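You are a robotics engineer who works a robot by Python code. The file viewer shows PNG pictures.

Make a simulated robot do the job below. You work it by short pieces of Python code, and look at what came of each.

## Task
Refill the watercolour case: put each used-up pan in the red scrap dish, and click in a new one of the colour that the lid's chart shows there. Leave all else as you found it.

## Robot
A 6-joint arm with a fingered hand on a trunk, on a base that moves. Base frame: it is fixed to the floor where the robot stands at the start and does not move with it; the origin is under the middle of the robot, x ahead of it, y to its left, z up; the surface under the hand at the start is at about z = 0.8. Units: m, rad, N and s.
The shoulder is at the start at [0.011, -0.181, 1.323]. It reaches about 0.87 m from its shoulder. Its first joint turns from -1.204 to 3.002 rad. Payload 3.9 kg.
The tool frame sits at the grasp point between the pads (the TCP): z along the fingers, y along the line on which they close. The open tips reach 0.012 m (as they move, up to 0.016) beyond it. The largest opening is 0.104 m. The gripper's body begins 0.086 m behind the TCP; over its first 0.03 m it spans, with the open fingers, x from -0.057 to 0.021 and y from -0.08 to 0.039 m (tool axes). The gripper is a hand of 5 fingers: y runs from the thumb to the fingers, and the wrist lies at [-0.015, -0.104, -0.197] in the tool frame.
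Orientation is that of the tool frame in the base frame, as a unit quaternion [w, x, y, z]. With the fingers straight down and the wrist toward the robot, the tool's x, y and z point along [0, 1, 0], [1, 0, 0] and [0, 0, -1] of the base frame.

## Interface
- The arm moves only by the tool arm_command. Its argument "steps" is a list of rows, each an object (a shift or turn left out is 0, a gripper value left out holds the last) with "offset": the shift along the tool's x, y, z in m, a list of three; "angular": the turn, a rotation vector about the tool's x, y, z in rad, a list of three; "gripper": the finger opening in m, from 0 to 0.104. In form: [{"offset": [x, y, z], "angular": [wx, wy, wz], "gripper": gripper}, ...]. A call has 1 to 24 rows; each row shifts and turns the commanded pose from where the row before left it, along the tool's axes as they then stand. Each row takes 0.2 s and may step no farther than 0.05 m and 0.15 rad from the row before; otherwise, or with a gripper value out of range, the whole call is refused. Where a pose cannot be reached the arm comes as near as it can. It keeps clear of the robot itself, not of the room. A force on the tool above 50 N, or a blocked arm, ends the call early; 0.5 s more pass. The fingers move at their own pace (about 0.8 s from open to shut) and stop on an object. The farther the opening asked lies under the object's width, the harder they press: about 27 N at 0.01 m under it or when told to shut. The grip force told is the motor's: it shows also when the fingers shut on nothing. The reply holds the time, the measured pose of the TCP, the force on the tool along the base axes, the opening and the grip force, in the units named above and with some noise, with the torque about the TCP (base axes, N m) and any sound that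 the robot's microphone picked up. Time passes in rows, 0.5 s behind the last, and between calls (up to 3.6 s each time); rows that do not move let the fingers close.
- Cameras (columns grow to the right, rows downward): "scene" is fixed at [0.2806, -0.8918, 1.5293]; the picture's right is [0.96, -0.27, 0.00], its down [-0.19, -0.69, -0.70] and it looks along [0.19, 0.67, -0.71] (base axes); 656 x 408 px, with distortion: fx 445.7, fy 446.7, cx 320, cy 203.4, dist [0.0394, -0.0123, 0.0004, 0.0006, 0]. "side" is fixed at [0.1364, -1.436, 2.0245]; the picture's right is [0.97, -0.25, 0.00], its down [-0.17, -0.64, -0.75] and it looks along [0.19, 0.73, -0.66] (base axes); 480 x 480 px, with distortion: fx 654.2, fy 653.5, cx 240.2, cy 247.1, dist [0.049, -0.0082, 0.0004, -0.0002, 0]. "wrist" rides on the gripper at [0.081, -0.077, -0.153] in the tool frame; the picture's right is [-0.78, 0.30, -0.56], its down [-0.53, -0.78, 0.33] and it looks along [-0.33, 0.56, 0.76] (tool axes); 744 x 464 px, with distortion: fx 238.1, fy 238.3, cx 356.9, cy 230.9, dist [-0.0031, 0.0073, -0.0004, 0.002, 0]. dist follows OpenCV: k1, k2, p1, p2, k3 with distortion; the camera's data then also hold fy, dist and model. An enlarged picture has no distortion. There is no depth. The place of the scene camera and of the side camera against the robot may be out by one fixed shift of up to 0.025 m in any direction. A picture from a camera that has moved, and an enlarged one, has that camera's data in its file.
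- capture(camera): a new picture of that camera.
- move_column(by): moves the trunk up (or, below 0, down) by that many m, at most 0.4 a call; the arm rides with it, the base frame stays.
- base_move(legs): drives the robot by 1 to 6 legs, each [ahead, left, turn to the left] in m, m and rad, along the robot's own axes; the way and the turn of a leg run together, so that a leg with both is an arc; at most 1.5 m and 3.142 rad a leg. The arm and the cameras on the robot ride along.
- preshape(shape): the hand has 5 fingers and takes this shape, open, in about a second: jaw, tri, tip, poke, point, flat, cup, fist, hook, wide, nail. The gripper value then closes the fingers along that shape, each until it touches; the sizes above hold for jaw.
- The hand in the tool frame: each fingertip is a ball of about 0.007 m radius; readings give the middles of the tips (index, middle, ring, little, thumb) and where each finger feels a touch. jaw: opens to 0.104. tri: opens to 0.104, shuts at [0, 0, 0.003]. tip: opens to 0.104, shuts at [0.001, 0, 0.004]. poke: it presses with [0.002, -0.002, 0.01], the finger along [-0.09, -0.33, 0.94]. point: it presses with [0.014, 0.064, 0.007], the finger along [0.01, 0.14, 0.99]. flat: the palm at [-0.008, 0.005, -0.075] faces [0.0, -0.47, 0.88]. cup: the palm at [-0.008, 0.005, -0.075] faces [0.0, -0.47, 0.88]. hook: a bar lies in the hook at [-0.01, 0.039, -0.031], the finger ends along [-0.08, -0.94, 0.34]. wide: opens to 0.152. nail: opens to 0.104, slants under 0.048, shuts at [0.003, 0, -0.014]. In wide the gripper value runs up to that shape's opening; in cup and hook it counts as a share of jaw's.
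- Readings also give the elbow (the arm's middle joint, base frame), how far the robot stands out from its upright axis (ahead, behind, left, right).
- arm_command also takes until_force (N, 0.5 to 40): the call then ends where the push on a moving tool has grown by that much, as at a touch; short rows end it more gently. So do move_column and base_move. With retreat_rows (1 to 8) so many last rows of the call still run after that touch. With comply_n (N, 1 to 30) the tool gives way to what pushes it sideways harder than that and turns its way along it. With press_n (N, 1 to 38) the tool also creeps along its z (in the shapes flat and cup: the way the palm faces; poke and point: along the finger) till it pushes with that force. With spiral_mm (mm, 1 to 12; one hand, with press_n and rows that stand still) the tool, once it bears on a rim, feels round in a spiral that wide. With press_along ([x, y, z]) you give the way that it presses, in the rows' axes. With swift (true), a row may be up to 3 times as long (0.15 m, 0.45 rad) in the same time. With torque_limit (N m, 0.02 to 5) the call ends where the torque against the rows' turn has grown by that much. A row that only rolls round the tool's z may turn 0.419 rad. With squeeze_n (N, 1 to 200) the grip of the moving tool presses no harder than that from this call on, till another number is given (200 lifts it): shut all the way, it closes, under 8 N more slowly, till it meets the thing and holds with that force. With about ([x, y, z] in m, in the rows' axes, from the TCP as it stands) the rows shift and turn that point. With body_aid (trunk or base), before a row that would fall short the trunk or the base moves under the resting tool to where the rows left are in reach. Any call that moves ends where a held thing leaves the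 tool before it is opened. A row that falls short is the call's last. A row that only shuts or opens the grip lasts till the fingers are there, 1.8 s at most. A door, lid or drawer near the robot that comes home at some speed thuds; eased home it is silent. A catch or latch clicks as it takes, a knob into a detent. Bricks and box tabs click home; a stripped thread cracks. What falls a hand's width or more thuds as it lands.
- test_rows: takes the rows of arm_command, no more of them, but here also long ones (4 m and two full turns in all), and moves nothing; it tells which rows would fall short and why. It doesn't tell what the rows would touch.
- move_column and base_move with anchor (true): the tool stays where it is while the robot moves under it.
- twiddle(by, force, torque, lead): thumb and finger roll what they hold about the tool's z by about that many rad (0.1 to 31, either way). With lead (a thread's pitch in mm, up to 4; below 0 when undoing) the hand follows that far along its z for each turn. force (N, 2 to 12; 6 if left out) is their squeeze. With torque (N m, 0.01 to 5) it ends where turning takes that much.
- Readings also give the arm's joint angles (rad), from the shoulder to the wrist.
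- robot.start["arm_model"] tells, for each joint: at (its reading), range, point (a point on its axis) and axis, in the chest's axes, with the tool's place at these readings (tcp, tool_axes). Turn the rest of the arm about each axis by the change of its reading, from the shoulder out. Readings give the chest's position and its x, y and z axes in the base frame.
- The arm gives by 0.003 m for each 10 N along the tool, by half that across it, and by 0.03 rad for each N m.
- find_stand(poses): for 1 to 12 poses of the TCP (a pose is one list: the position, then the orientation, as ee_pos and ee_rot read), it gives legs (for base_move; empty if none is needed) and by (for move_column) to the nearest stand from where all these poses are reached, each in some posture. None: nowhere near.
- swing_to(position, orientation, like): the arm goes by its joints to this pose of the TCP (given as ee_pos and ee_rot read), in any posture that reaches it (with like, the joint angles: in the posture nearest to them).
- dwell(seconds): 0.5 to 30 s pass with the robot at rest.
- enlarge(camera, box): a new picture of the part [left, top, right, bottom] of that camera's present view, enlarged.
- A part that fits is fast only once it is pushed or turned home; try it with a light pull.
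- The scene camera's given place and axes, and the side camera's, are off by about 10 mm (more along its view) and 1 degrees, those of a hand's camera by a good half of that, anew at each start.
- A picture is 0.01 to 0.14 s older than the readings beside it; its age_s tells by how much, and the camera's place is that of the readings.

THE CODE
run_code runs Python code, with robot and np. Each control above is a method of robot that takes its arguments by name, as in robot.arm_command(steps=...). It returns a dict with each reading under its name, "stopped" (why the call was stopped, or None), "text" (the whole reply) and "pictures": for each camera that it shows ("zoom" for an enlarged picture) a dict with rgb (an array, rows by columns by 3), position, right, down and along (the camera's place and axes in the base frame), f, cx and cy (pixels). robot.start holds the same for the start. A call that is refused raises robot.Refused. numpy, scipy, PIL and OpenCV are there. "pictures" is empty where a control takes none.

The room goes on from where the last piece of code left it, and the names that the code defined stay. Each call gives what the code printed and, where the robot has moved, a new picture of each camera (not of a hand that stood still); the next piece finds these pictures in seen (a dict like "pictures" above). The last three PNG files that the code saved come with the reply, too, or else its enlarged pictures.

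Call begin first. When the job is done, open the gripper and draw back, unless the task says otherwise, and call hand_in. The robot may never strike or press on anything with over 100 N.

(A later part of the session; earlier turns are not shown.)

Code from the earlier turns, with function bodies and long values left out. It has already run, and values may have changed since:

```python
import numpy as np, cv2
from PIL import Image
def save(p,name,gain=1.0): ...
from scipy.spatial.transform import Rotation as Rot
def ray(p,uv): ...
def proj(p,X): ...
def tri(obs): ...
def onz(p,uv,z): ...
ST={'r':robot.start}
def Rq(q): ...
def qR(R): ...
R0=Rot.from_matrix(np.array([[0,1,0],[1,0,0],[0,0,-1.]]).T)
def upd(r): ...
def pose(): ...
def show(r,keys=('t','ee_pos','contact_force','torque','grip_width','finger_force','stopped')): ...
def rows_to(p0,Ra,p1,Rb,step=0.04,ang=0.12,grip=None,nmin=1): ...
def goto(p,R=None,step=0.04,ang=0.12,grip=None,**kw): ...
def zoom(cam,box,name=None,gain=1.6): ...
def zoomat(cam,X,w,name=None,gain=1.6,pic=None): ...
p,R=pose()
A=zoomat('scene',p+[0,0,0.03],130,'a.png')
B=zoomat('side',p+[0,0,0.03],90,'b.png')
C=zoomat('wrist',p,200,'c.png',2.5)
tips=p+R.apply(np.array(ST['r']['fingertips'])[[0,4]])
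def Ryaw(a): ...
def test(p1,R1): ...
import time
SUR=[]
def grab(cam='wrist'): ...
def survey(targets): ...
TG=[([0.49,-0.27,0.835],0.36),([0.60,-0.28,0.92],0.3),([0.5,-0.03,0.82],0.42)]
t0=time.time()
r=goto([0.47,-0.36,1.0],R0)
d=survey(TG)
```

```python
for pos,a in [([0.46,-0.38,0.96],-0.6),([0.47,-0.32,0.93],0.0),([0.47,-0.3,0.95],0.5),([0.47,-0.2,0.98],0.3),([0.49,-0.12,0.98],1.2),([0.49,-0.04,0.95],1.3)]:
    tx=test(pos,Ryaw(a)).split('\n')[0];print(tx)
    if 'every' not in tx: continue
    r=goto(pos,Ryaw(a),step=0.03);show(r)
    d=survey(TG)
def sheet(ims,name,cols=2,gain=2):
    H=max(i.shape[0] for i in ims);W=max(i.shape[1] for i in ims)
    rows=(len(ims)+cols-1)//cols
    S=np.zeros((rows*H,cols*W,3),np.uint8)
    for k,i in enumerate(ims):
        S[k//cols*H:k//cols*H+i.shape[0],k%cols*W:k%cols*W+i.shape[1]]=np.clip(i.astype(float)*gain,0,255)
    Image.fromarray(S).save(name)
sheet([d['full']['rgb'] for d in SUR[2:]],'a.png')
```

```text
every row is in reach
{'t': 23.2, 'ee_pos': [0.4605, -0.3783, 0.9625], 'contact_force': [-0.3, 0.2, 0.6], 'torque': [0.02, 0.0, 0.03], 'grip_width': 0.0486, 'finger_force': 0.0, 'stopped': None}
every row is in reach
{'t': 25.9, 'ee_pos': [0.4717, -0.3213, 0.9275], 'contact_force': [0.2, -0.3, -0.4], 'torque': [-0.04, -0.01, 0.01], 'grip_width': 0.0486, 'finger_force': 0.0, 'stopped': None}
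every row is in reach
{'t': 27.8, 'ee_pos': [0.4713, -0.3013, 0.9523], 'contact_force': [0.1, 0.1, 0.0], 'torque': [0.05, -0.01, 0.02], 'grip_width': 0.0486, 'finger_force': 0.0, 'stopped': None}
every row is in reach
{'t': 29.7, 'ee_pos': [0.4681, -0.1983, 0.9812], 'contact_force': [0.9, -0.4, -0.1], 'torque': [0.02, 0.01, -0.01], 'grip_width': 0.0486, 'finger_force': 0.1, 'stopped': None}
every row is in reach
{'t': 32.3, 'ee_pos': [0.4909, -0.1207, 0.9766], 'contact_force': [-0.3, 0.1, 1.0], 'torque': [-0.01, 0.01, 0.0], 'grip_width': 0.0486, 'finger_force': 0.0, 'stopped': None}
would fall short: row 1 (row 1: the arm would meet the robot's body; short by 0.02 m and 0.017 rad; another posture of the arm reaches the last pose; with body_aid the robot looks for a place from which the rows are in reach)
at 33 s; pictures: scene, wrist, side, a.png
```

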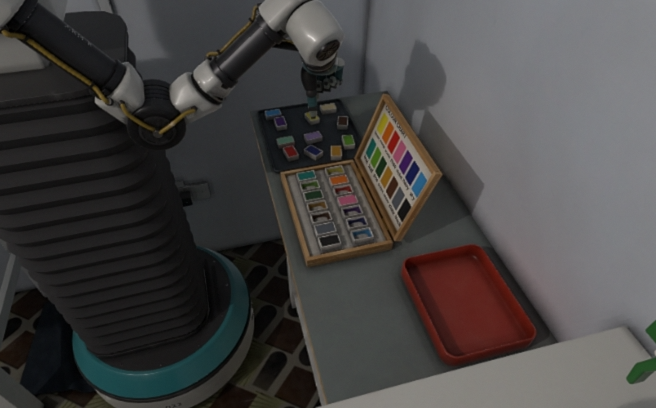

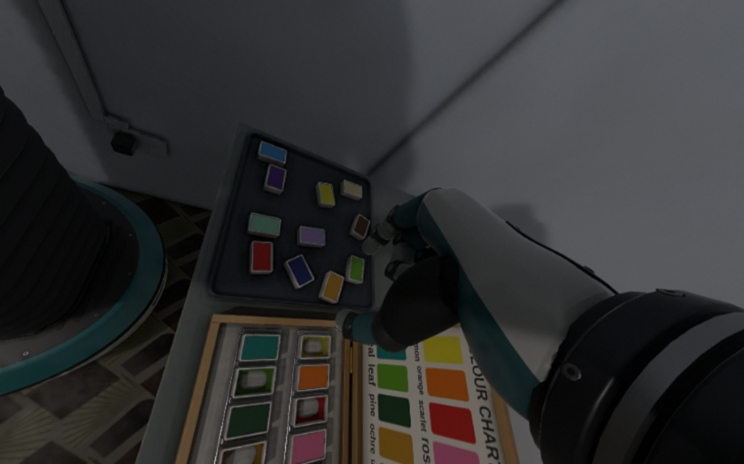

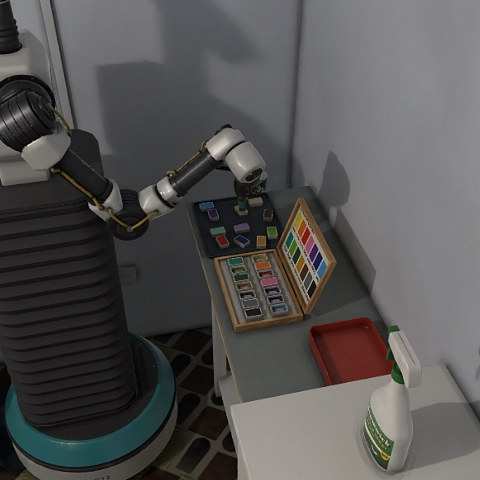

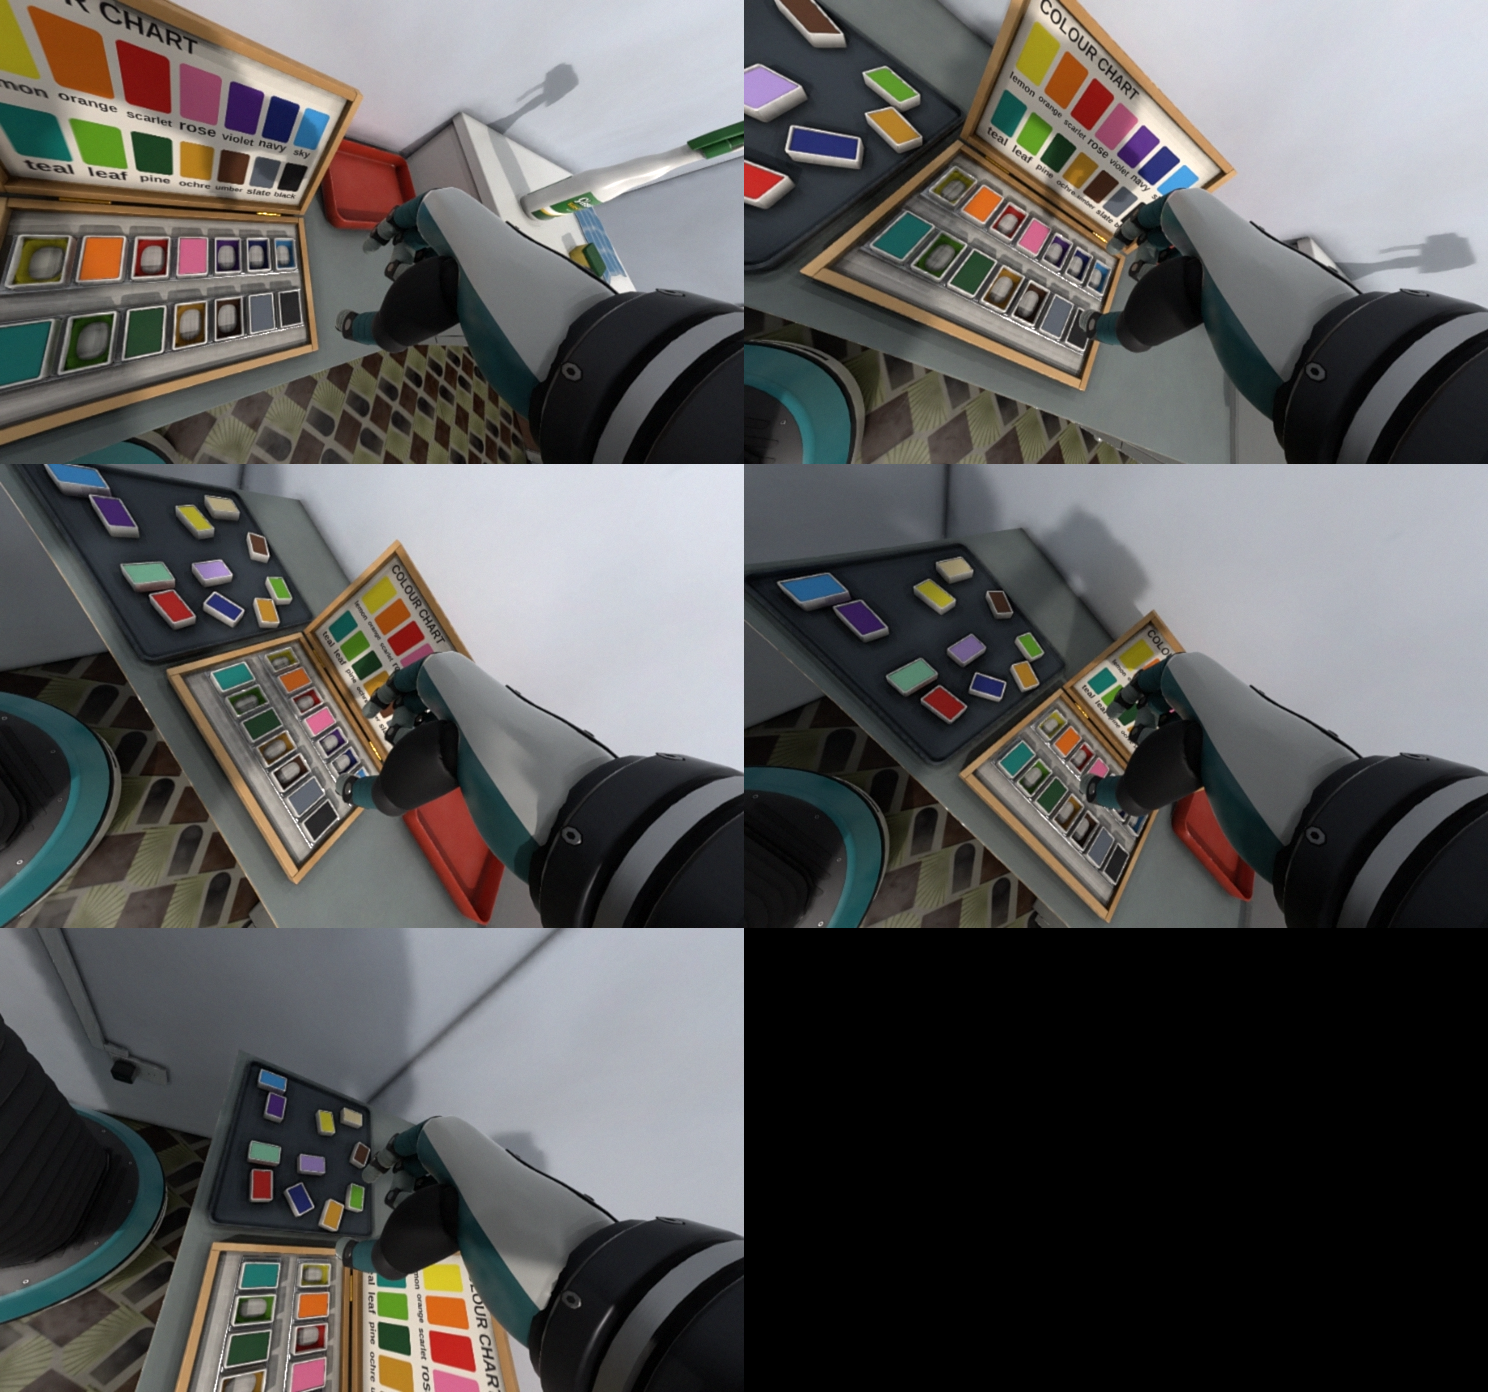

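```python
from scipy.optimize import least_squares
from scipy import ndimage as ndi
F=[d['full'] for d in SUR]
L={}
c1=dict(orange=(268,106),scarlet=(293,125),rose=(315,143),violet=(337,160),navy=(356,176),sky=(374,191),teal=(225,131),leaf=(249,149),pine=(270,165),ochre=(291,180),umber=(310,193),slate=(329,206),black=(345,218))
c2=dict(orange=(77,52),scarlet=(146,76),rose=(201,95),violet=(245,108),navy=(282,120),sky=(313,129),teal=(32,133),leaf=(100,145),pine=(153,153),ochre=(197,161),umber=(234,167),slate=(266,173),black=(294,177))
for k in c1: L['c_'+k]=tri([(F[1],c1[k]),(F[2],c2[k])])[0]
t6=dict(sky=(272,153),violet=(275,179),lemon=(326,194),beige=(352,188),umber=(360,226),mint=(264,224),lilac=(311,236),leaf=(355,270),scarlet=(261,257),navy=(298,271),ochre=(332,287))
t5=dict(sky=(813,589),violet=(861,619),lemon=(935,594),beige=(954,567),umber=(999,602),mint=(912,675),lilac=(966,648),leaf=(1029,644),scarlet=(944,703),navy=(988,684),ochre=(1025,675))
for k in t6: L['t_'+k]=tri([(F[6],t6[k]),(F[5],(t5[k][0]-744,t5[k][1]-464))])[0]
p1=dict(orange=(203,206),rose=(249,234),pine=(190,264),slate=(264,304),black=(286,316));p2=dict(orange=(103,259),rose=(193,256),pine=(146,331),slate=(262,311),black=(290,307))
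for k in p1: L['p_'+k]=tri([(F[1],p1[k]),(F[2],p2[k])])[0]
L['p_teal']=tri([(F[1],(130,233)),(F[6],(261,347))])[0]
for k in L: print(k,L[k])
def blob(p,X,tol=0.07):
    u,v=proj(p,X)[0];im=cv2.GaussianBlur(p['rgb'].astype(np.float32),(0,0),0.7);H,W=im.shape[:2]
    if (X-p['position'])@p['along']<0.05 or not(8<u<W-8 and 8<v<H-8): return None
    ch=(im+2)/(im+2).sum(2,keepdims=True)
    c0=np.median(ch[int(v)-2:int(v)+3,int(u)-2:int(u)+3].reshape(-1,3),0)
    sat=np.linalg.norm(c0-1/3)
    if sat<0.06: return None
    m=np.linalg.norm(ch-c0,axis=2)<0.55*sat
    lab,n=ndi.label(m);l=lab[int(v),int(u)]
    if l==0:return None
    m=ndi.binary_fill_holes(lab==l)
    if m[0].any() or m[-1].any() or m[:,0].any() or m[:,-1].any(): return None
    cnt=max(cv2.findContours(m.astype(np.uint8),cv2.RETR_EXTERNAL,cv2.CHAIN_APPROX_NONE)[0],key=len)
    if cv2.contourArea(cnt)<0.95*cv2.contourArea(cv2.convexHull(cnt)):return None
    return m
Cn=np.array([L[k] for k in L if k[0]=='c']);nch=np.linalg.svd(Cn-Cn.mean(0))[2][2];print(nch)
OBS=[]
for i,d in enumerate(SUR):
    for p in d['z']:
        for k,X in L.items():
            if k in('c_slate','c_black','p_slate','p_black'):continue
            m=blob(p,X)
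            if m is None:continue
            n=nch if k[0]=='c' else np.array([0,0,1.])
            vv,uu=np.nonzero(m)
            D=((uu-p['cx'])/p['f'])[:,None]*p['right']+((vv-p['cy'])/p['f'])[:,None]*p['down']+p['along']
            s=((X-p['position'])@n)/(D@n);w=np.abs(s**2/(D@n))/p['f']**2*np.abs((X-p['position'])@n)/np.abs(s*(D@n))
            w=np.abs(s**2*((X-p['position'])@n)/(s*(D@n))/ (D@n))/p['f']**2
            w=s**3/np.abs((X-p['position'])@n)/p['f']**2
            P=p['position']+s[:,None]*D;C=(P*w[:,None]).sum(0)/w.sum()
            c=C-p['position'];c=np.array([c@p['right'],c@p['down'],c@p['along']])
            OBS.append((i,k,c[:2]/c[2],w.sum()))
for k in L: print(k,[(o[0],int(o[3]*1e6)) for o in OBS if o[1]==k])
```

```text
c_orange [ 0.6458 -0.2095  0.9159]
c_scarlet [ 0.6012 -0.2508  0.9582]
c_rose [ 0.5961 -0.2793  0.9618]
c_violet [ 0.6107 -0.3109  0.9477]
c_navy [ 0.6103 -0.3418  0.9466]
c_sky [ 0.6141 -0.3747  0.9422]
c_teal [ 0.5772 -0.1964  0.9117]
c_leaf [ 0.5772 -0.2243  0.9103]
c_pine [ 0.5899 -0.2498  0.8914]
c_ochre [ 0.5885 -0.2802  0.8923]
c_umber [ 0.5854 -0.3092  0.8966]
c_slate [ 0.5827 -0.3384  0.8996]
c_black [ 0.5824 -0.3671  0.8993]
t_sky [0.4405 0.0977 0.8101]
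t_violet [0.4519 0.0548 0.8074]
t_lemon [0.53   0.0445 0.8263]
t_beige [0.5681 0.0597 0.8441]
t_umber [0.5919 0.0002 0.8332]
t_mint [ 0.4409 -0.035   0.8356]
t_lilac [ 0.5101 -0.0328  0.8253]
t_leaf [ 0.6026 -0.0658  0.8024]
t_scarlet [ 0.4453 -0.0755  0.8265]
t_navy [ 0.4937 -0.0876  0.8331]
t_ochre [ 0.5394 -0.1056  0.839 ]
p_orange [ 0.5079 -0.2212  0.8675]
p_rose [ 0.508  -0.2766  0.8633]
p_pine [ 0.4519 -0.2453  0.8476]
p_slate [ 0.4508 -0.3383  0.8326]
p_black [ 0.4497 -0.3712  0.8288]
p_teal [ 0.4608 -0.1763  0.8209]
[-0.8838  0.0291  0.4671]
c_orange [(0, 1185), (6, 1246)]
c_scarlet [(0, 838), (1, 833), (2, 793), (3, 830), (4, 847)]
c_rose [(0, 833), (1, 818), (2, 762), (3, 812)]
c_violet [(0, 761), (1, 918), (2, 897), (3, 928)]
c_navy [(1, 911), (2, 894), (3, 928)]
c_sky [(1, 977), (2, 962)]
c_teal [(1, 732), (3, 720), (3, 717), (4, 743), (6, 737), (6, 740)]
c_leaf [(1, 749), (2, 697), (3, 738), (4, 763), (6, 732)]
c_pine [(0, 833), (1, 839), (2, 821), (3, 842), (4, 837), (4, 853), (6, 851)]
c_ochre [(0, 869), (1, 869), (2, 838), (3, 873)]
c_umber [(0, 824), (0, 833), (1, 824), (1, 831), (2, 795), (3, 818), (3, 833)]
c_slate []
c_black []
t_sky []
t_violet [(4, 811), (5, 827), (6, 820)]
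t_lemon [(0, 774), (4, 734), (5, 752), (6, 746)]
t_beige [(6, 694)]
t_umber [(3, 634), (4, 643), (5, 673), (6, 664)]
t_mint [(0, 753), (5, 727), (6, 726)]
t_lilac [(0, 790), (4, 742), (5, 776), (6, 778)]
t_leaf [(0, 847), (1, 833), (3, 824), (4, 824), (5, 836), (6, 844)]
t_scarlet [(0, 772), (4, 726), (5, 751), (6, 746)]
t_navy [(0, 726), (1, 689), (3, 654), (4, 653), (5, 686), (6, 685)]
t_ochre [(0, 721), (1, 682), (3, 640), (4, 659), (5, 683), (6, 688)]
p_orange [(0, 697), (0, 694), (1, 625), (2, 597), (3, 562), (4, 586)]
p_rose [(0, 702), (1, 658), (2, 631), (3, 603), (4, 621), (4, 622)]
p_pine [(0, 719), (1, 694), (2, 687), (2, 689), (3, 652), (4, 668), (5, 689)]
p_slate []
p_black []
p_teal [(0, 827), (1, 819), (3, 827), (4, 809), (5, 837), (6, 839)]
at 33 s; pictures: none, as the robot has not moved
```

```python
def camR(p):
    return Rot.from_matrix(np.array([p['right'],p['down'],p['along']]).T)
for d in SUR:
    R=Rq(d['q']);print(R.inv().apply(d['full']['position']-d['p']),(R.inv()*camR(d['full'])).as_rotvec())
def BA(OBS,L,prior=True):
    keys=[k for k in L if len({o[0] for o in OBS if o[1]==k})>=2]
    O=[o for o in OBS if o[1] in keys]
    Rs=[camR(d['full']) for d in SUR];Ps=[d['full']['position'] for d in SUR];n=len(SUR)
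    I=np.array([o[0] for o in O]);K=np.array([keys.index(o[1]) for o in O]);U=np.array([o[2] for o in O])
    def res(x):
        dt,dr=x[:3],x[3:6];e=x[6:6+6*n].reshape(n,6);X=x[6+6*n:].reshape(-1,3)
        Rm=np.array([(Rs[i]*Rot.from_rotvec(dr)*Rot.from_rotvec(e[i,3:])).as_matrix() for i in range(n)])
        Pm=np.array([Ps[i]+Rs[i].apply(dt)+e[i,:3] for i in range(n)])
        c=np.einsum('nji,nj->ni',Rm[I],X[K]-Pm[I])
        r=(c[:,:2]/c[:,2:]-U)/0.001
        return np.concatenate([r.ravel(),dt/0.006,dr/0.012,(e[:,:3]/0.0003).ravel(),(e[:,3:]/0.001).ravel()])
    x0=np.concatenate([np.zeros(6+6*n),np.array([L[k] for k in keys]).ravel()])
    s=least_squares(res,x0,loss='soft_l1',x_scale=0.001)
    r=s.fun[:2*len(O)].reshape(-1,2)
    print('rms',np.sqrt((r**2).mean()),'median',np.median(np.abs(r)),[(o[0],o[1]) for o,q in zip(O,r) if np.abs(q).max()>3])
    print('mount',s.x[:6],'sd',np.sqrt(np.diag(np.linalg.inv(s.jac.T@s.jac)))[:6]);print(s.x[6:6+6*n].reshape(n,6))
    return s.x[:6],dict(zip(keys,s.x[6+6*n:].reshape(-1,3)))
M,L2=BA(OBS,L)
for k in L2:print(k,L2[k])
```

```text
[ 0.0817 -0.0786 -0.1544] [-0.6749  0.669   2.5063]
[ 0.0823 -0.0766 -0.1541] [-0.6747  0.6717  2.5067]
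[ 0.0802 -0.0749 -0.1523] [-0.6738  0.6694  2.5061]
[ 0.0813 -0.0764 -0.1526] [-0.6739  0.6699  2.5052]
[ 0.0822 -0.0782 -0.1526] [-0.6687  0.675   2.5074]
[ 0.0805 -0.0776 -0.152 ] [-0.6742  0.6715  2.5077]
[ 0.0828 -0.0767 -0.1526] [-0.6745  0.6719  2.506 ]
rms 9.60297979348307 median 0.17704406794288863 [(0, 'c_violet'), (1, 'c_teal'), (3, 'c_teal'), (3, 'c_leaf'), (3, 'c_teal'), (4, 'c_teal'), (6, 'c_leaf')]
mount [-0.0014  0.0004 -0.0024  0.0109 -0.0078  0.0024] sd [0.0036 0.0023 0.0049 0.0033 0.0022 0.0037]
[[ 0.0006  0.0002 -0.0005  0.0013 -0.      0.0007]
 [-0.0002 -0.0003 -0.0005 -0.0012  0.0004 -0.001 ]
 [-0.      0.0003  0.0001 -0.0001 -0.0006  0.    ]
 [ 0.     -0.0008  0.0011  0.0001 -0.0004  0.0004]
 [ 0.     -0.0005  0.0005 -0.0014  0.002  -0.0015]
 [-0.      0.0005 -0.0001  0.0004 -0.0013 -0.0001]
 [-0.0001  0.0001 -0.      0.0005  0.0005  0.0008]]
c_orange [ 0.6266 -0.2105  0.9328]
c_scarlet [ 0.6236 -0.2426  0.9355]
c_rose [ 0.6226 -0.2748  0.9357]
c_violet [ 0.6222 -0.307   0.9353]
c_navy [ 0.6212 -0.3391  0.9356]
c_sky [ 0.6213 -0.3717  0.9347]
c_teal [ 0.5555 -0.1992  0.9291]
c_leaf [ 0.6006 -0.2109  0.8775]
c_pine [ 0.6038 -0.2419  0.8722]
c_ochre [ 0.6023 -0.2743  0.8733]
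c_umber [ 0.6016 -0.3064  0.8732]
t_violet [0.447  0.0582 0.8149]
t_lemon [0.5328 0.0593 0.8152]
t_umber [0.6042 0.0162 0.8145]
t_mint [ 0.4423 -0.022   0.8155]
t_lilac [ 0.5128 -0.0233  0.8149]
t_leaf [ 0.593  -0.0638  0.8143]
t_scarlet [ 0.4449 -0.0677  0.8147]
t_navy [ 0.4983 -0.0792  0.8143]
t_ochre [ 0.551  -0.0962  0.8144]
p_orange [ 0.5216 -0.2081  0.8274]
p_rose [ 0.5201 -0.2724  0.8273]
p_pine [ 0.4545 -0.2387  0.8271]
p_teal [ 0.4561 -0.1743  0.8268]
at 33 s; pictures: none, as the robot has not moved
```

```python
for i in range(4):
    r=upd(robot.dwell(seconds=0.5));p=grab();print(r['ee_pos'],r['ee_rot'],p['position'],p['right'],r['chest position'])
L.update(L2);L['c_leaf']=np.array([0.6046,-0.2098,0.873]);L['c_teal']=np.array([0.6054,-0.1776,0.873]);L['t_sky']=np.array([0.4405,0.0977,0.8147]);L['t_beige']=onz(F[6],t6['beige'],0.8147)
def getobs(L):
  OBS=[]
  for i,d in enumerate(SUR):
    for p in d['z']:
        for k,X in L.items():
            if k in('c_slate','c_black','p_slate','p_black'):continue
            m=blob(p,X)
            if m is None:continue
            n=np.array([-0.95,0.023,0.31]) if k[0]=='c' else np.array([0,0,1.])
            vv,uu=np.nonzero(m)
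            D=((uu-p['cx'])/p['f'])[:,None]*p['right']+((vv-p['cy'])/p['f'])[:,None]*p['down']+p['along']
            s=((X-p['position'])@n)/(D@n)
            w=s**3/np.abs((X-p['position'])@n)/p['f']**2
            P=p['position']+s[:,None]*D;C=(P*w[:,None]).sum(0)/w.sum()
            if np.linalg.norm(C-X)>0.012: continue
            c=C-p['position'];c=np.array([c@p['right'],c@p['down'],c@p['along']])
            OBS.append((i,k,c[:2]/c[2],w.sum()))
  return OBS
OBS=getobs(L)
Rm0=Rot.from_matrix(np.mean([(Rq(d['q']).inv()*camR(d['full'])).as_matrix() for d in SUR],0));tm0=np.array([0.081,-0.077,-0.153])
def BA(OBS,L,src='ee',sp=0.0005,sr=0.001,extra=None):
    keys=[k for k in L if len({o[0] for o in OBS if o[1]==k})>=2]
    O=[o for o in OBS if o[1] in keys];n=len(SUR)
    if src=='ee':
        Rs=[Rq(d['q'])*Rm0 for d in SUR];Ps=[d['p']+Rq(d['q']).apply(tm0) for d in SUR]
    else:
        Rs=[camR(d['full']) for d in SUR];Ps=[d['full']['position'] for d in SUR]
    I=np.array([o[0] for o in O]);K=np.array([keys.index(o[1]) for o in O]);U=np.array([o[2] for o in O])
    def res(x):
        dt,dr=x[:3],x[3:6];e=x[6:6+6*n].reshape(n,6);X=x[6+6*n:].reshape(-1,3)
        Rm=np.array([(Rs[i]*Rot.from_rotvec(dr)*Rot.from_rotvec(e[i,3:])).as_matrix() for i in range(n)])
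        Pm=np.array([Ps[i]+Rs[i].apply(dt)+e[i,:3] for i in range(n)])
        c=np.einsum('nji,nj->ni',Rm[I],X[K]-Pm[I])
        r=(c[:,:2]/c[:,2:]-U)/0.0004
        ex=[] if extra is None else extra(dt,dr)
        return np.concatenate([r.ravel(),dt/0.006,dr/0.012,(e[:,:3]/sp).ravel(),(e[:,3:]/sr).ravel(),ex])
    x0=np.concatenate([np.zeros(6+6*n),np.array([L[k] for k in keys]).ravel()])
    s=least_squares(res,x0,loss='soft_l1',x_scale=0.001)
    r=s.fun[:2*len(O)].reshape(-1,2)
    print(src,'cost',s.cost,'rms',np.sqrt((r**2).mean()),'median',np.median(np.abs(r)),[(o[0],o[1]) for o,q in zip(O,r) if np.abs(q).max()>4])
    print('mount',s.x[:6],'sd',np.sqrt(np.diag(np.linalg.inv(s.jac.T@s.jac)))[:6]);print(s.x[6:6+6*n].reshape(n,6))
    return s.x[:6],dict(zip(keys,s.x[6+6*n:].reshape(-1,3)))
M,L2=BA(OBS,L,'cam');M,L2=BA(OBS,L,'ee')
for k in L2:print(k,L2[k])
```

```text
[0.4919, -0.1217, 0.9765] [-0.001, 0.187, 0.982, 0.001] [ 0.3869 -0.1627  1.1292] [ 0.8312 -0.0103  0.5559] [-0.0276, -0.0032, 1.3218]
[0.4918, -0.1217, 0.9764] [-0.001, 0.187, 0.982, 0.0] [ 0.3869 -0.1627  1.1292] [ 0.8313 -0.0103  0.5558] [-0.0276, -0.0032, 1.3218]
[0.4919, -0.1217, 0.9764] [-0.001, 0.187, 0.982, 0.001] [ 0.3869 -0.1627  1.1292] [ 0.8313 -0.0103  0.5558] [-0.0276, -0.0032, 1.3218]
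[0.4919, -0.1217, 0.9764] [-0.001, 0.187, 0.982, 0.001] [ 0.3869 -0.1627  1.1292] [ 0.8312 -0.0103  0.5558] [-0.0276, -0.0032, 1.3218]
cam cost 101.25793247064215 rms 3.523565852044292 median 0.1719174570755707 [(0, 'c_violet'), (0, 'c_sky')]
mount [-0.0021  0.0002 -0.0019  0.0095 -0.0076  0.0018] sd [0.0036 0.0022 0.0049 0.0029 0.002  0.0037]
[[ 0.0013  0.0006 -0.0008  0.0004 -0.0002  0.0003]
 [-0.0001 -0.0007 -0.0007 -0.0006 -0.0004 -0.0009]
 [-0.0001  0.0004  0.      0.0001 -0.      0.0003]
 [-0.0001 -0.0009  0.0007  0.0007 -0.0005  0.0007]
 [ 0.0001 -0.0005  0.0006 -0.0018  0.0016 -0.0013]
 [ 0.      0.001  -0.0004  0.     -0.0004 -0.0005]
 [-0.0002  0.0001  0.0005  0.0004  0.0006  0.0011]]
ee cost 95.0834580124753 rms 3.5604337489637383 median 0.1599017199124244 [(0, 'c_violet'), (0, 'c_sky')]
mount [-0.0031 -0.0012 -0.0011  0.0098 -0.0063  0.0023] sd [0.0036 0.0022 0.0049 0.0029 0.002  0.0037]
[[-0.0004  0.0006 -0.0001 -0.0007 -0.0007 -0.0002]
 [ 0.0002  0.0006  0.0002 -0.      0.0002 -0.0004]
 [ 0.0001 -0.0002 -0.0006  0.0002 -0.      0.0006]
 [ 0.0002 -0.0006  0.0005  0.0009 -0.0002 -0.0007]
 [-0.0007 -0.0002  0.0004  0.0003 -0.0005  0.0001]
 [ 0.0001 -0.0002 -0.0014 -0.0009  0.0002  0.0002]
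 [ 0.0002  0.0001  0.0001  0.0001  0.0012  0.0004]]
c_orange [ 0.625  -0.2093  0.9342]
c_scarlet [ 0.624  -0.2414  0.9344]
c_rose [ 0.6233 -0.2735  0.9344]
c_violet [ 0.6228 -0.3056  0.9341]
c_navy [ 0.6218 -0.3377  0.9343]
c_sky [ 0.6197 -0.369   0.9356]
c_teal [ 0.6054 -0.1767  0.872 ]
c_leaf [ 0.6046 -0.2088  0.8721]
c_pine [ 0.6038 -0.2409  0.8722]
c_ochre [ 0.603  -0.273   0.8721]
c_umber [ 0.6023 -0.3051  0.872 ]
t_violet [0.4485 0.0584 0.814 ]
t_lemon [0.5341 0.0594 0.8142]
t_beige [0.5869 0.0877 0.8145]
t_umber [0.6052 0.0164 0.8138]
t_mint [ 0.4439 -0.0213  0.8142]
t_lilac [ 0.5141 -0.0229  0.8141]
t_leaf [ 0.5937 -0.0635  0.8139]
t_scarlet [ 0.4462 -0.0671  0.8141]
t_navy [ 0.4995 -0.0787  0.8138]
t_ochre [ 0.5519 -0.0957  0.8141]
p_orange [ 0.5227 -0.2069  0.8267]
p_rose [ 0.5212 -0.2711  0.8266]
p_pine [ 0.4557 -0.2374  0.8266]
p_teal [ 0.4573 -0.1733  0.8264]
at 35 s; pictures: scene, wrist, side
```

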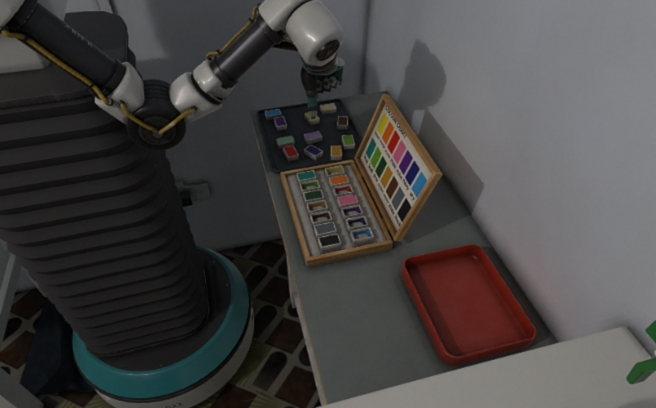

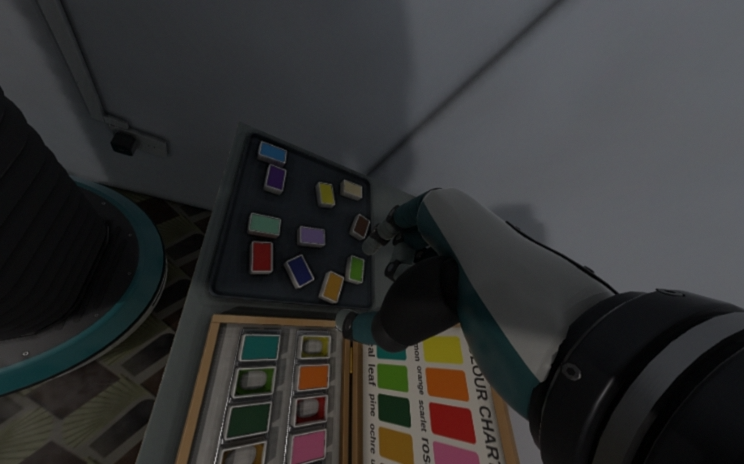

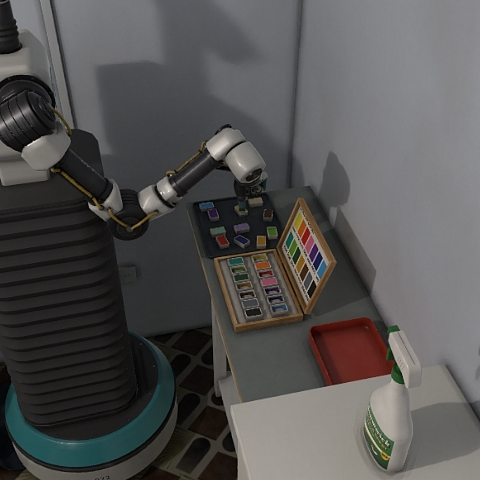

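```python
for pos,R in [([0.47,-0.22,1.0],Rot.from_rotvec([0.45,0,0])*Ryaw(0.4)),([0.47,-0.3,0.97],Rot.from_rotvec([0,0.4,0])*Ryaw(0.1)),([0.47,-0.33,0.97],Rot.from_rotvec([-0.4,0,0])*Ryaw(0.0)),([0.48,-0.33,0.93],Rot.from_rotvec([0.4,0,0])*Ryaw(0.0)),([0.47,-0.3,0.92],Ryaw(0.0))]:
    tx=test(pos,R).split('\n')[0];print(tx)
    if 'every' not in tx: continue
    r=goto(pos,R,step=0.03);show(r)
    d=survey(TG)
L.update(L2)
OBS=getobs(L);OBS=[o for o in OBS if (o[0],o[1]) not in [(0,'c_violet'),(0,'c_sky')]]
M,L2=BA(OBS,L,'cam',sp=0.0007);M,L2=BA(OBS,L,'ee',sp=0.0007)
for k in L2:print(k,L2[k])
```

```text
every row is in reach
{'t': 37.0, 'ee_pos': [0.4675, -0.2174, 1.0012], 'contact_force': [-0.2, -0.3, 0.6], 'torque': [0.01, 0.05, -0.01], 'grip_width': 0.0486, 'finger_force': 0.1, 'stopped': None}
every row is in reach
{'t': 39.2, 'ee_pos': [0.4708, -0.301, 0.9687], 'contact_force': [-0.5, -0.1, 0.3], 'torque': [-0.02, 0.02, 0.02], 'grip_width': 0.0486, 'finger_force': 0.1, 'stopped': None}
every row is in reach
{'t': 41.1, 'ee_pos': [0.4685, -0.3303, 0.9707], 'contact_force': [0.7, -0.5, 0.9], 'torque': [0.04, 0.02, -0.01], 'grip_width': 0.0486, 'finger_force': 0.1, 'stopped': None}
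every row is in reach
{'t': 43.5, 'ee_pos': [0.4819, -0.3281, 0.9308], 'contact_force': [0.1, -0.2, -0.3], 'torque': [-0.06, 0.0, -0.01], 'grip_width': 0.0486, 'finger_force': 0.1, 'stopped': None}
every row is in reach
{'t': 45.4, 'ee_pos': [0.4712, -0.2999, 0.9183], 'contact_force': [0.8, -0.8, 0.6], 'torque': [-0.02, 0.0, -0.03], 'grip_width': 0.0486, 'finger_force': 0.0, 'stopped': None}
cam cost 74.99671198483263 rms 1.1319153887578441 median 0.17332698582808032 [(8, 'c_navy'), (10, 'c_sky')]
mount [-0.0013  0.     -0.0033  0.0111 -0.0088 -0.0021] sd [0.0009 0.0009 0.0011 0.0013 0.0011 0.0016]
[[ 0.0014  0.0004 -0.0012  0.0003 -0.0004  0.0006]
 [ 0.0002 -0.0005 -0.0005 -0.0002 -0.0003 -0.0006]
 [ 0.      0.0006  0.0003  0.0004  0.0003  0.0003]
 [ 0.0001 -0.0009  0.0012  0.0008 -0.0006  0.0009]
 [ 0.0003 -0.0002  0.0008 -0.0016  0.002  -0.0009]
 [-0.0001  0.0008 -0.0004 -0.     -0.0001 -0.0001]
 [-0.0007  0.0002  0.0005  0.0003  0.0004  0.0015]
 [ 0.     -0.0002 -0.0001 -0.0001  0.0001 -0.    ]
 [ 0.0011  0.0001  0.0006  0.0003 -0.     -0.    ]
 [-0.0001 -0.0008 -0.0002 -0.0003  0.0003 -0.0007]
 [-0.0009  0.0003 -0.0006  0.0001 -0.0002 -0.0007]
 [-0.0011 -0.     -0.0002 -0.0004 -0.0006  0.0002]]
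ee cost 70.22371933533826 rms 1.1355031410047285 median 0.16806955759238532 [(8, 'c_navy'), (10, 'c_sky')]
mount [-0.0019 -0.0019 -0.0032  0.012  -0.0078 -0.0017] sd [0.0008 0.0008 0.0009 0.0014 0.0011 0.0017]
[[-0.0006  0.0005 -0.0001 -0.0006 -0.0006 -0.0002]
 [ 0.0005  0.0007  0.0005  0.      0.0006 -0.0006]
 [ 0.0003 -0.0001 -0.0004  0.0005  0.0003  0.0001]
 [ 0.0004 -0.0007  0.0008  0.0009 -0.0001 -0.0009]
 [-0.0006 -0.0001  0.0005  0.0005  0.     -0.    ]
 [-0.0001 -0.0004 -0.0013 -0.0008  0.0002  0.0003]
 [-0.0001  0.0004  0.0002 -0.0001  0.0008  0.0005]
 [-0.0001  0.     -0.0008 -0.0002 -0.0002 -0.0007]
 [ 0.0004 -0.0005  0.0006  0.0006 -0.0004  0.0004]
 [ 0.0001 -0.0004 -0.0004 -0.0001 -0.     -0.0005]
 [-0.0001  0.0001 -0.0008 -0.0002 -0.0012  0.0011]
 [-0.0003  0.0006  0.0008 -0.0005  0.0004  0.0004]]
c_orange [ 0.6243 -0.2081  0.9371]
c_scarlet [ 0.6237 -0.2402  0.9371]
c_rose [ 0.6231 -0.2723  0.9372]
c_violet [ 0.6227 -0.3044  0.937 ]
c_navy [ 0.6223 -0.3366  0.937 ]
c_sky [ 0.6213 -0.3685  0.9373]
c_teal [ 0.6047 -0.1757  0.8748]
c_leaf [ 0.6041 -0.2078  0.8748]
c_pine [ 0.6035 -0.2399  0.8748]
c_ochre [ 0.6029 -0.272   0.8748]
c_umber [ 0.6024 -0.3041  0.8747]
t_violet [0.4469 0.0586 0.8164]
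t_lemon [0.5325 0.0599 0.8166]
t_beige [0.585  0.0884 0.817 ]
t_umber [0.6035 0.0171 0.8166]
t_mint [ 0.4427 -0.0212  0.8166]
t_lilac [ 0.5128 -0.0225  0.8166]
t_leaf [ 0.5924 -0.0628  0.8168]
t_scarlet [ 0.4452 -0.067   0.8166]
t_navy [ 0.4984 -0.0783  0.8165]
t_ochre [ 0.5509 -0.0951  0.8169]
p_orange [ 0.5223 -0.2064  0.8294]
p_rose [ 0.5211 -0.2705  0.8295]
p_pine [ 0.4555 -0.2372  0.8292]
p_teal [ 0.4567 -0.1731  0.8291]
at 46 s; pictures: scene, wrist, side, 145_zoom.png, 146_zoom.png, 147_zoom.png
```

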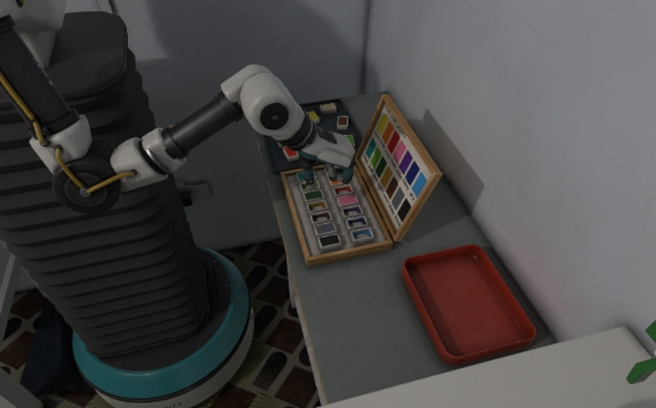

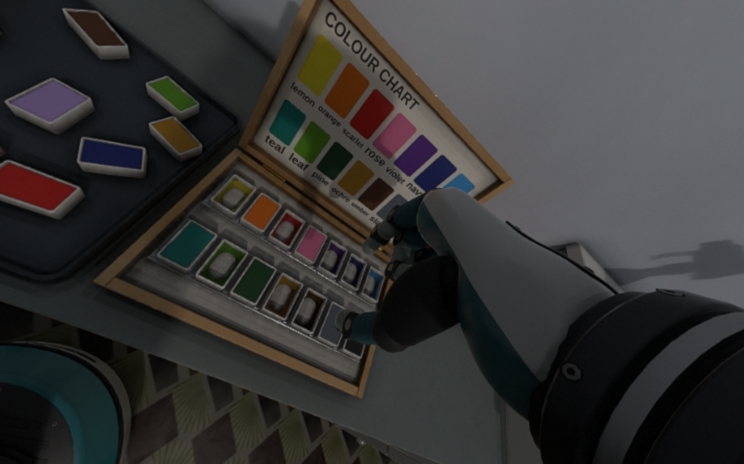

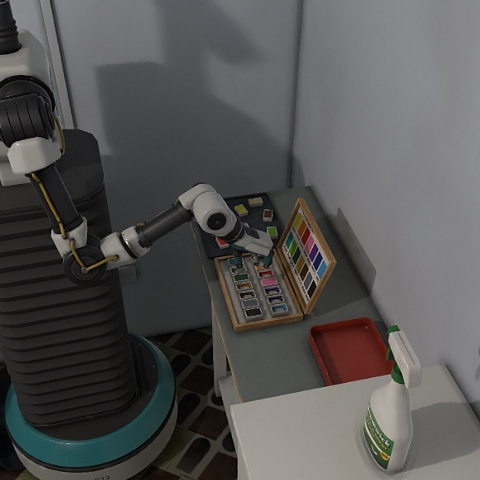

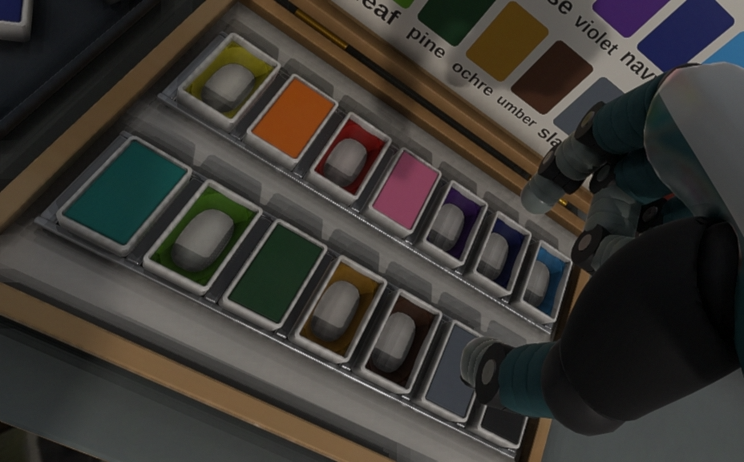

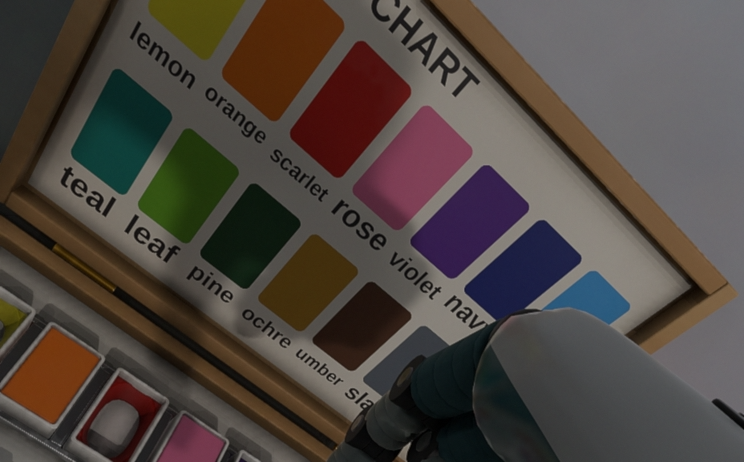

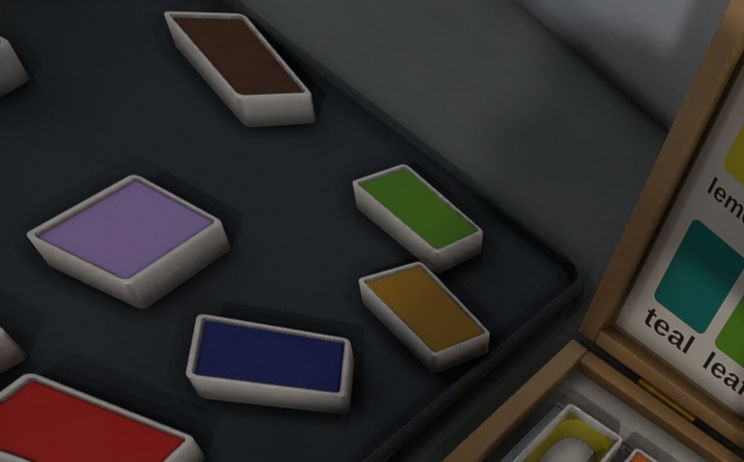

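```python
Rm=Rm0*Rot.from_rotvec(M[3:]);tm=tm0+Rm0.apply(M[:3]);print(tm)
L.update(L2)
def withpose(pic,p,R):
    q=dict(pic);C=(R*Rm).as_matrix()
    q['position']=p+R.apply(tm);q['right'],q['down'],q['along']=C[:,0],C[:,1],C[:,2]
    return q
def fix(pic,p=None):
    R=camR(pic)*Rm0.inv()
    if p is None:p=pose()[0]
    return withpose(pic,p,R)
def ortho(pic,x0,x1,y0,y1,z,res=0.00025,gain=2.2,grid=0.01):
    xs=np.arange(x1,x0,-res);ys=np.arange(y1,y0,-res)
    X,Y=np.meshgrid(xs,ys,indexing='ij')
    P=np.stack([X.ravel(),Y.ravel(),np.full(X.size,z)],1)-pic['position']
    c=np.stack([P@pic['right'],P@pic['down'],P@pic['along']],1)
    u=(pic['cx']+pic['f']*c[:,0]/c[:,2]).reshape(X.shape).astype(np.float32);v=(pic['cy']+pic.get('fy',pic['f'])*c[:,1]/c[:,2]).reshape(X.shape).astype(np.float32)
    im=np.clip(cv2.remap(pic['rgb'],u,v,cv2.INTER_CUBIC).astype(float)*gain,0,255).astype(np.uint8).copy()
    if grid:
        for x in np.arange(np.ceil(x0/grid)*grid,x1,grid):
            i=int(round((x1-x)/res));cv2.line(im,(0,i),(8,i),(255,255,0));cv2.putText(im,'%d'%round(x*1000),(10,i+4),0,0.35,(255,255,0))
        for y in np.arange(np.ceil(y0/grid)*grid,y1,grid):
            j=int(round((y1-y)/res));cv2.line(im,(j,0),(j,8),(255,255,0));cv2.putText(im,'%d'%round(y*1000),(j-14,20),0,0.35,(255,255,0))
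    return im
d=SUR[2];Image.fromarray(ortho(fix(d['z'][0],d['p']),0.39,0.6,-0.41,-0.14,0.830)).save('a.png')
d=SUR[6];Image.fromarray(ortho(fix(d['z'][2],d['p']),0.39,0.66,-0.16,0.14,0.8172,res=0.0003,grid=0.02)).save('b.png')
p,R=pose()
Z=fix(zoomat('wrist',p+[0.0,0,-0.004],150));im=np.clip(Z['rgb']*2.5,0,255).astype(np.uint8)
for t in np.array(ST['r']['fingertips'])[[0,4]]:
    X=p+R.apply(t);u,v=proj(Z,X)[0];cv2.circle(im,(int(u),int(v)),int(Z['f']*0.007/((X-Z['position'])@Z['along'])),(255,0,0),1)
Image.fromarray(im).save('c.png');print(ST['r']['fingertips'])
```

```text
[ 0.0845 -0.0779 -0.155 ]
[[-0.0003, 0.0328, 0.0045], [-0.0092, -0.0043, -0.0469], [-0.0256, -0.0071, -0.0561], [-0.0363, -0.007, -0.0614], [0.0004, -0.0328, 0.0031]]
at 46 s; pictures: a.png, b.png, c.png
```

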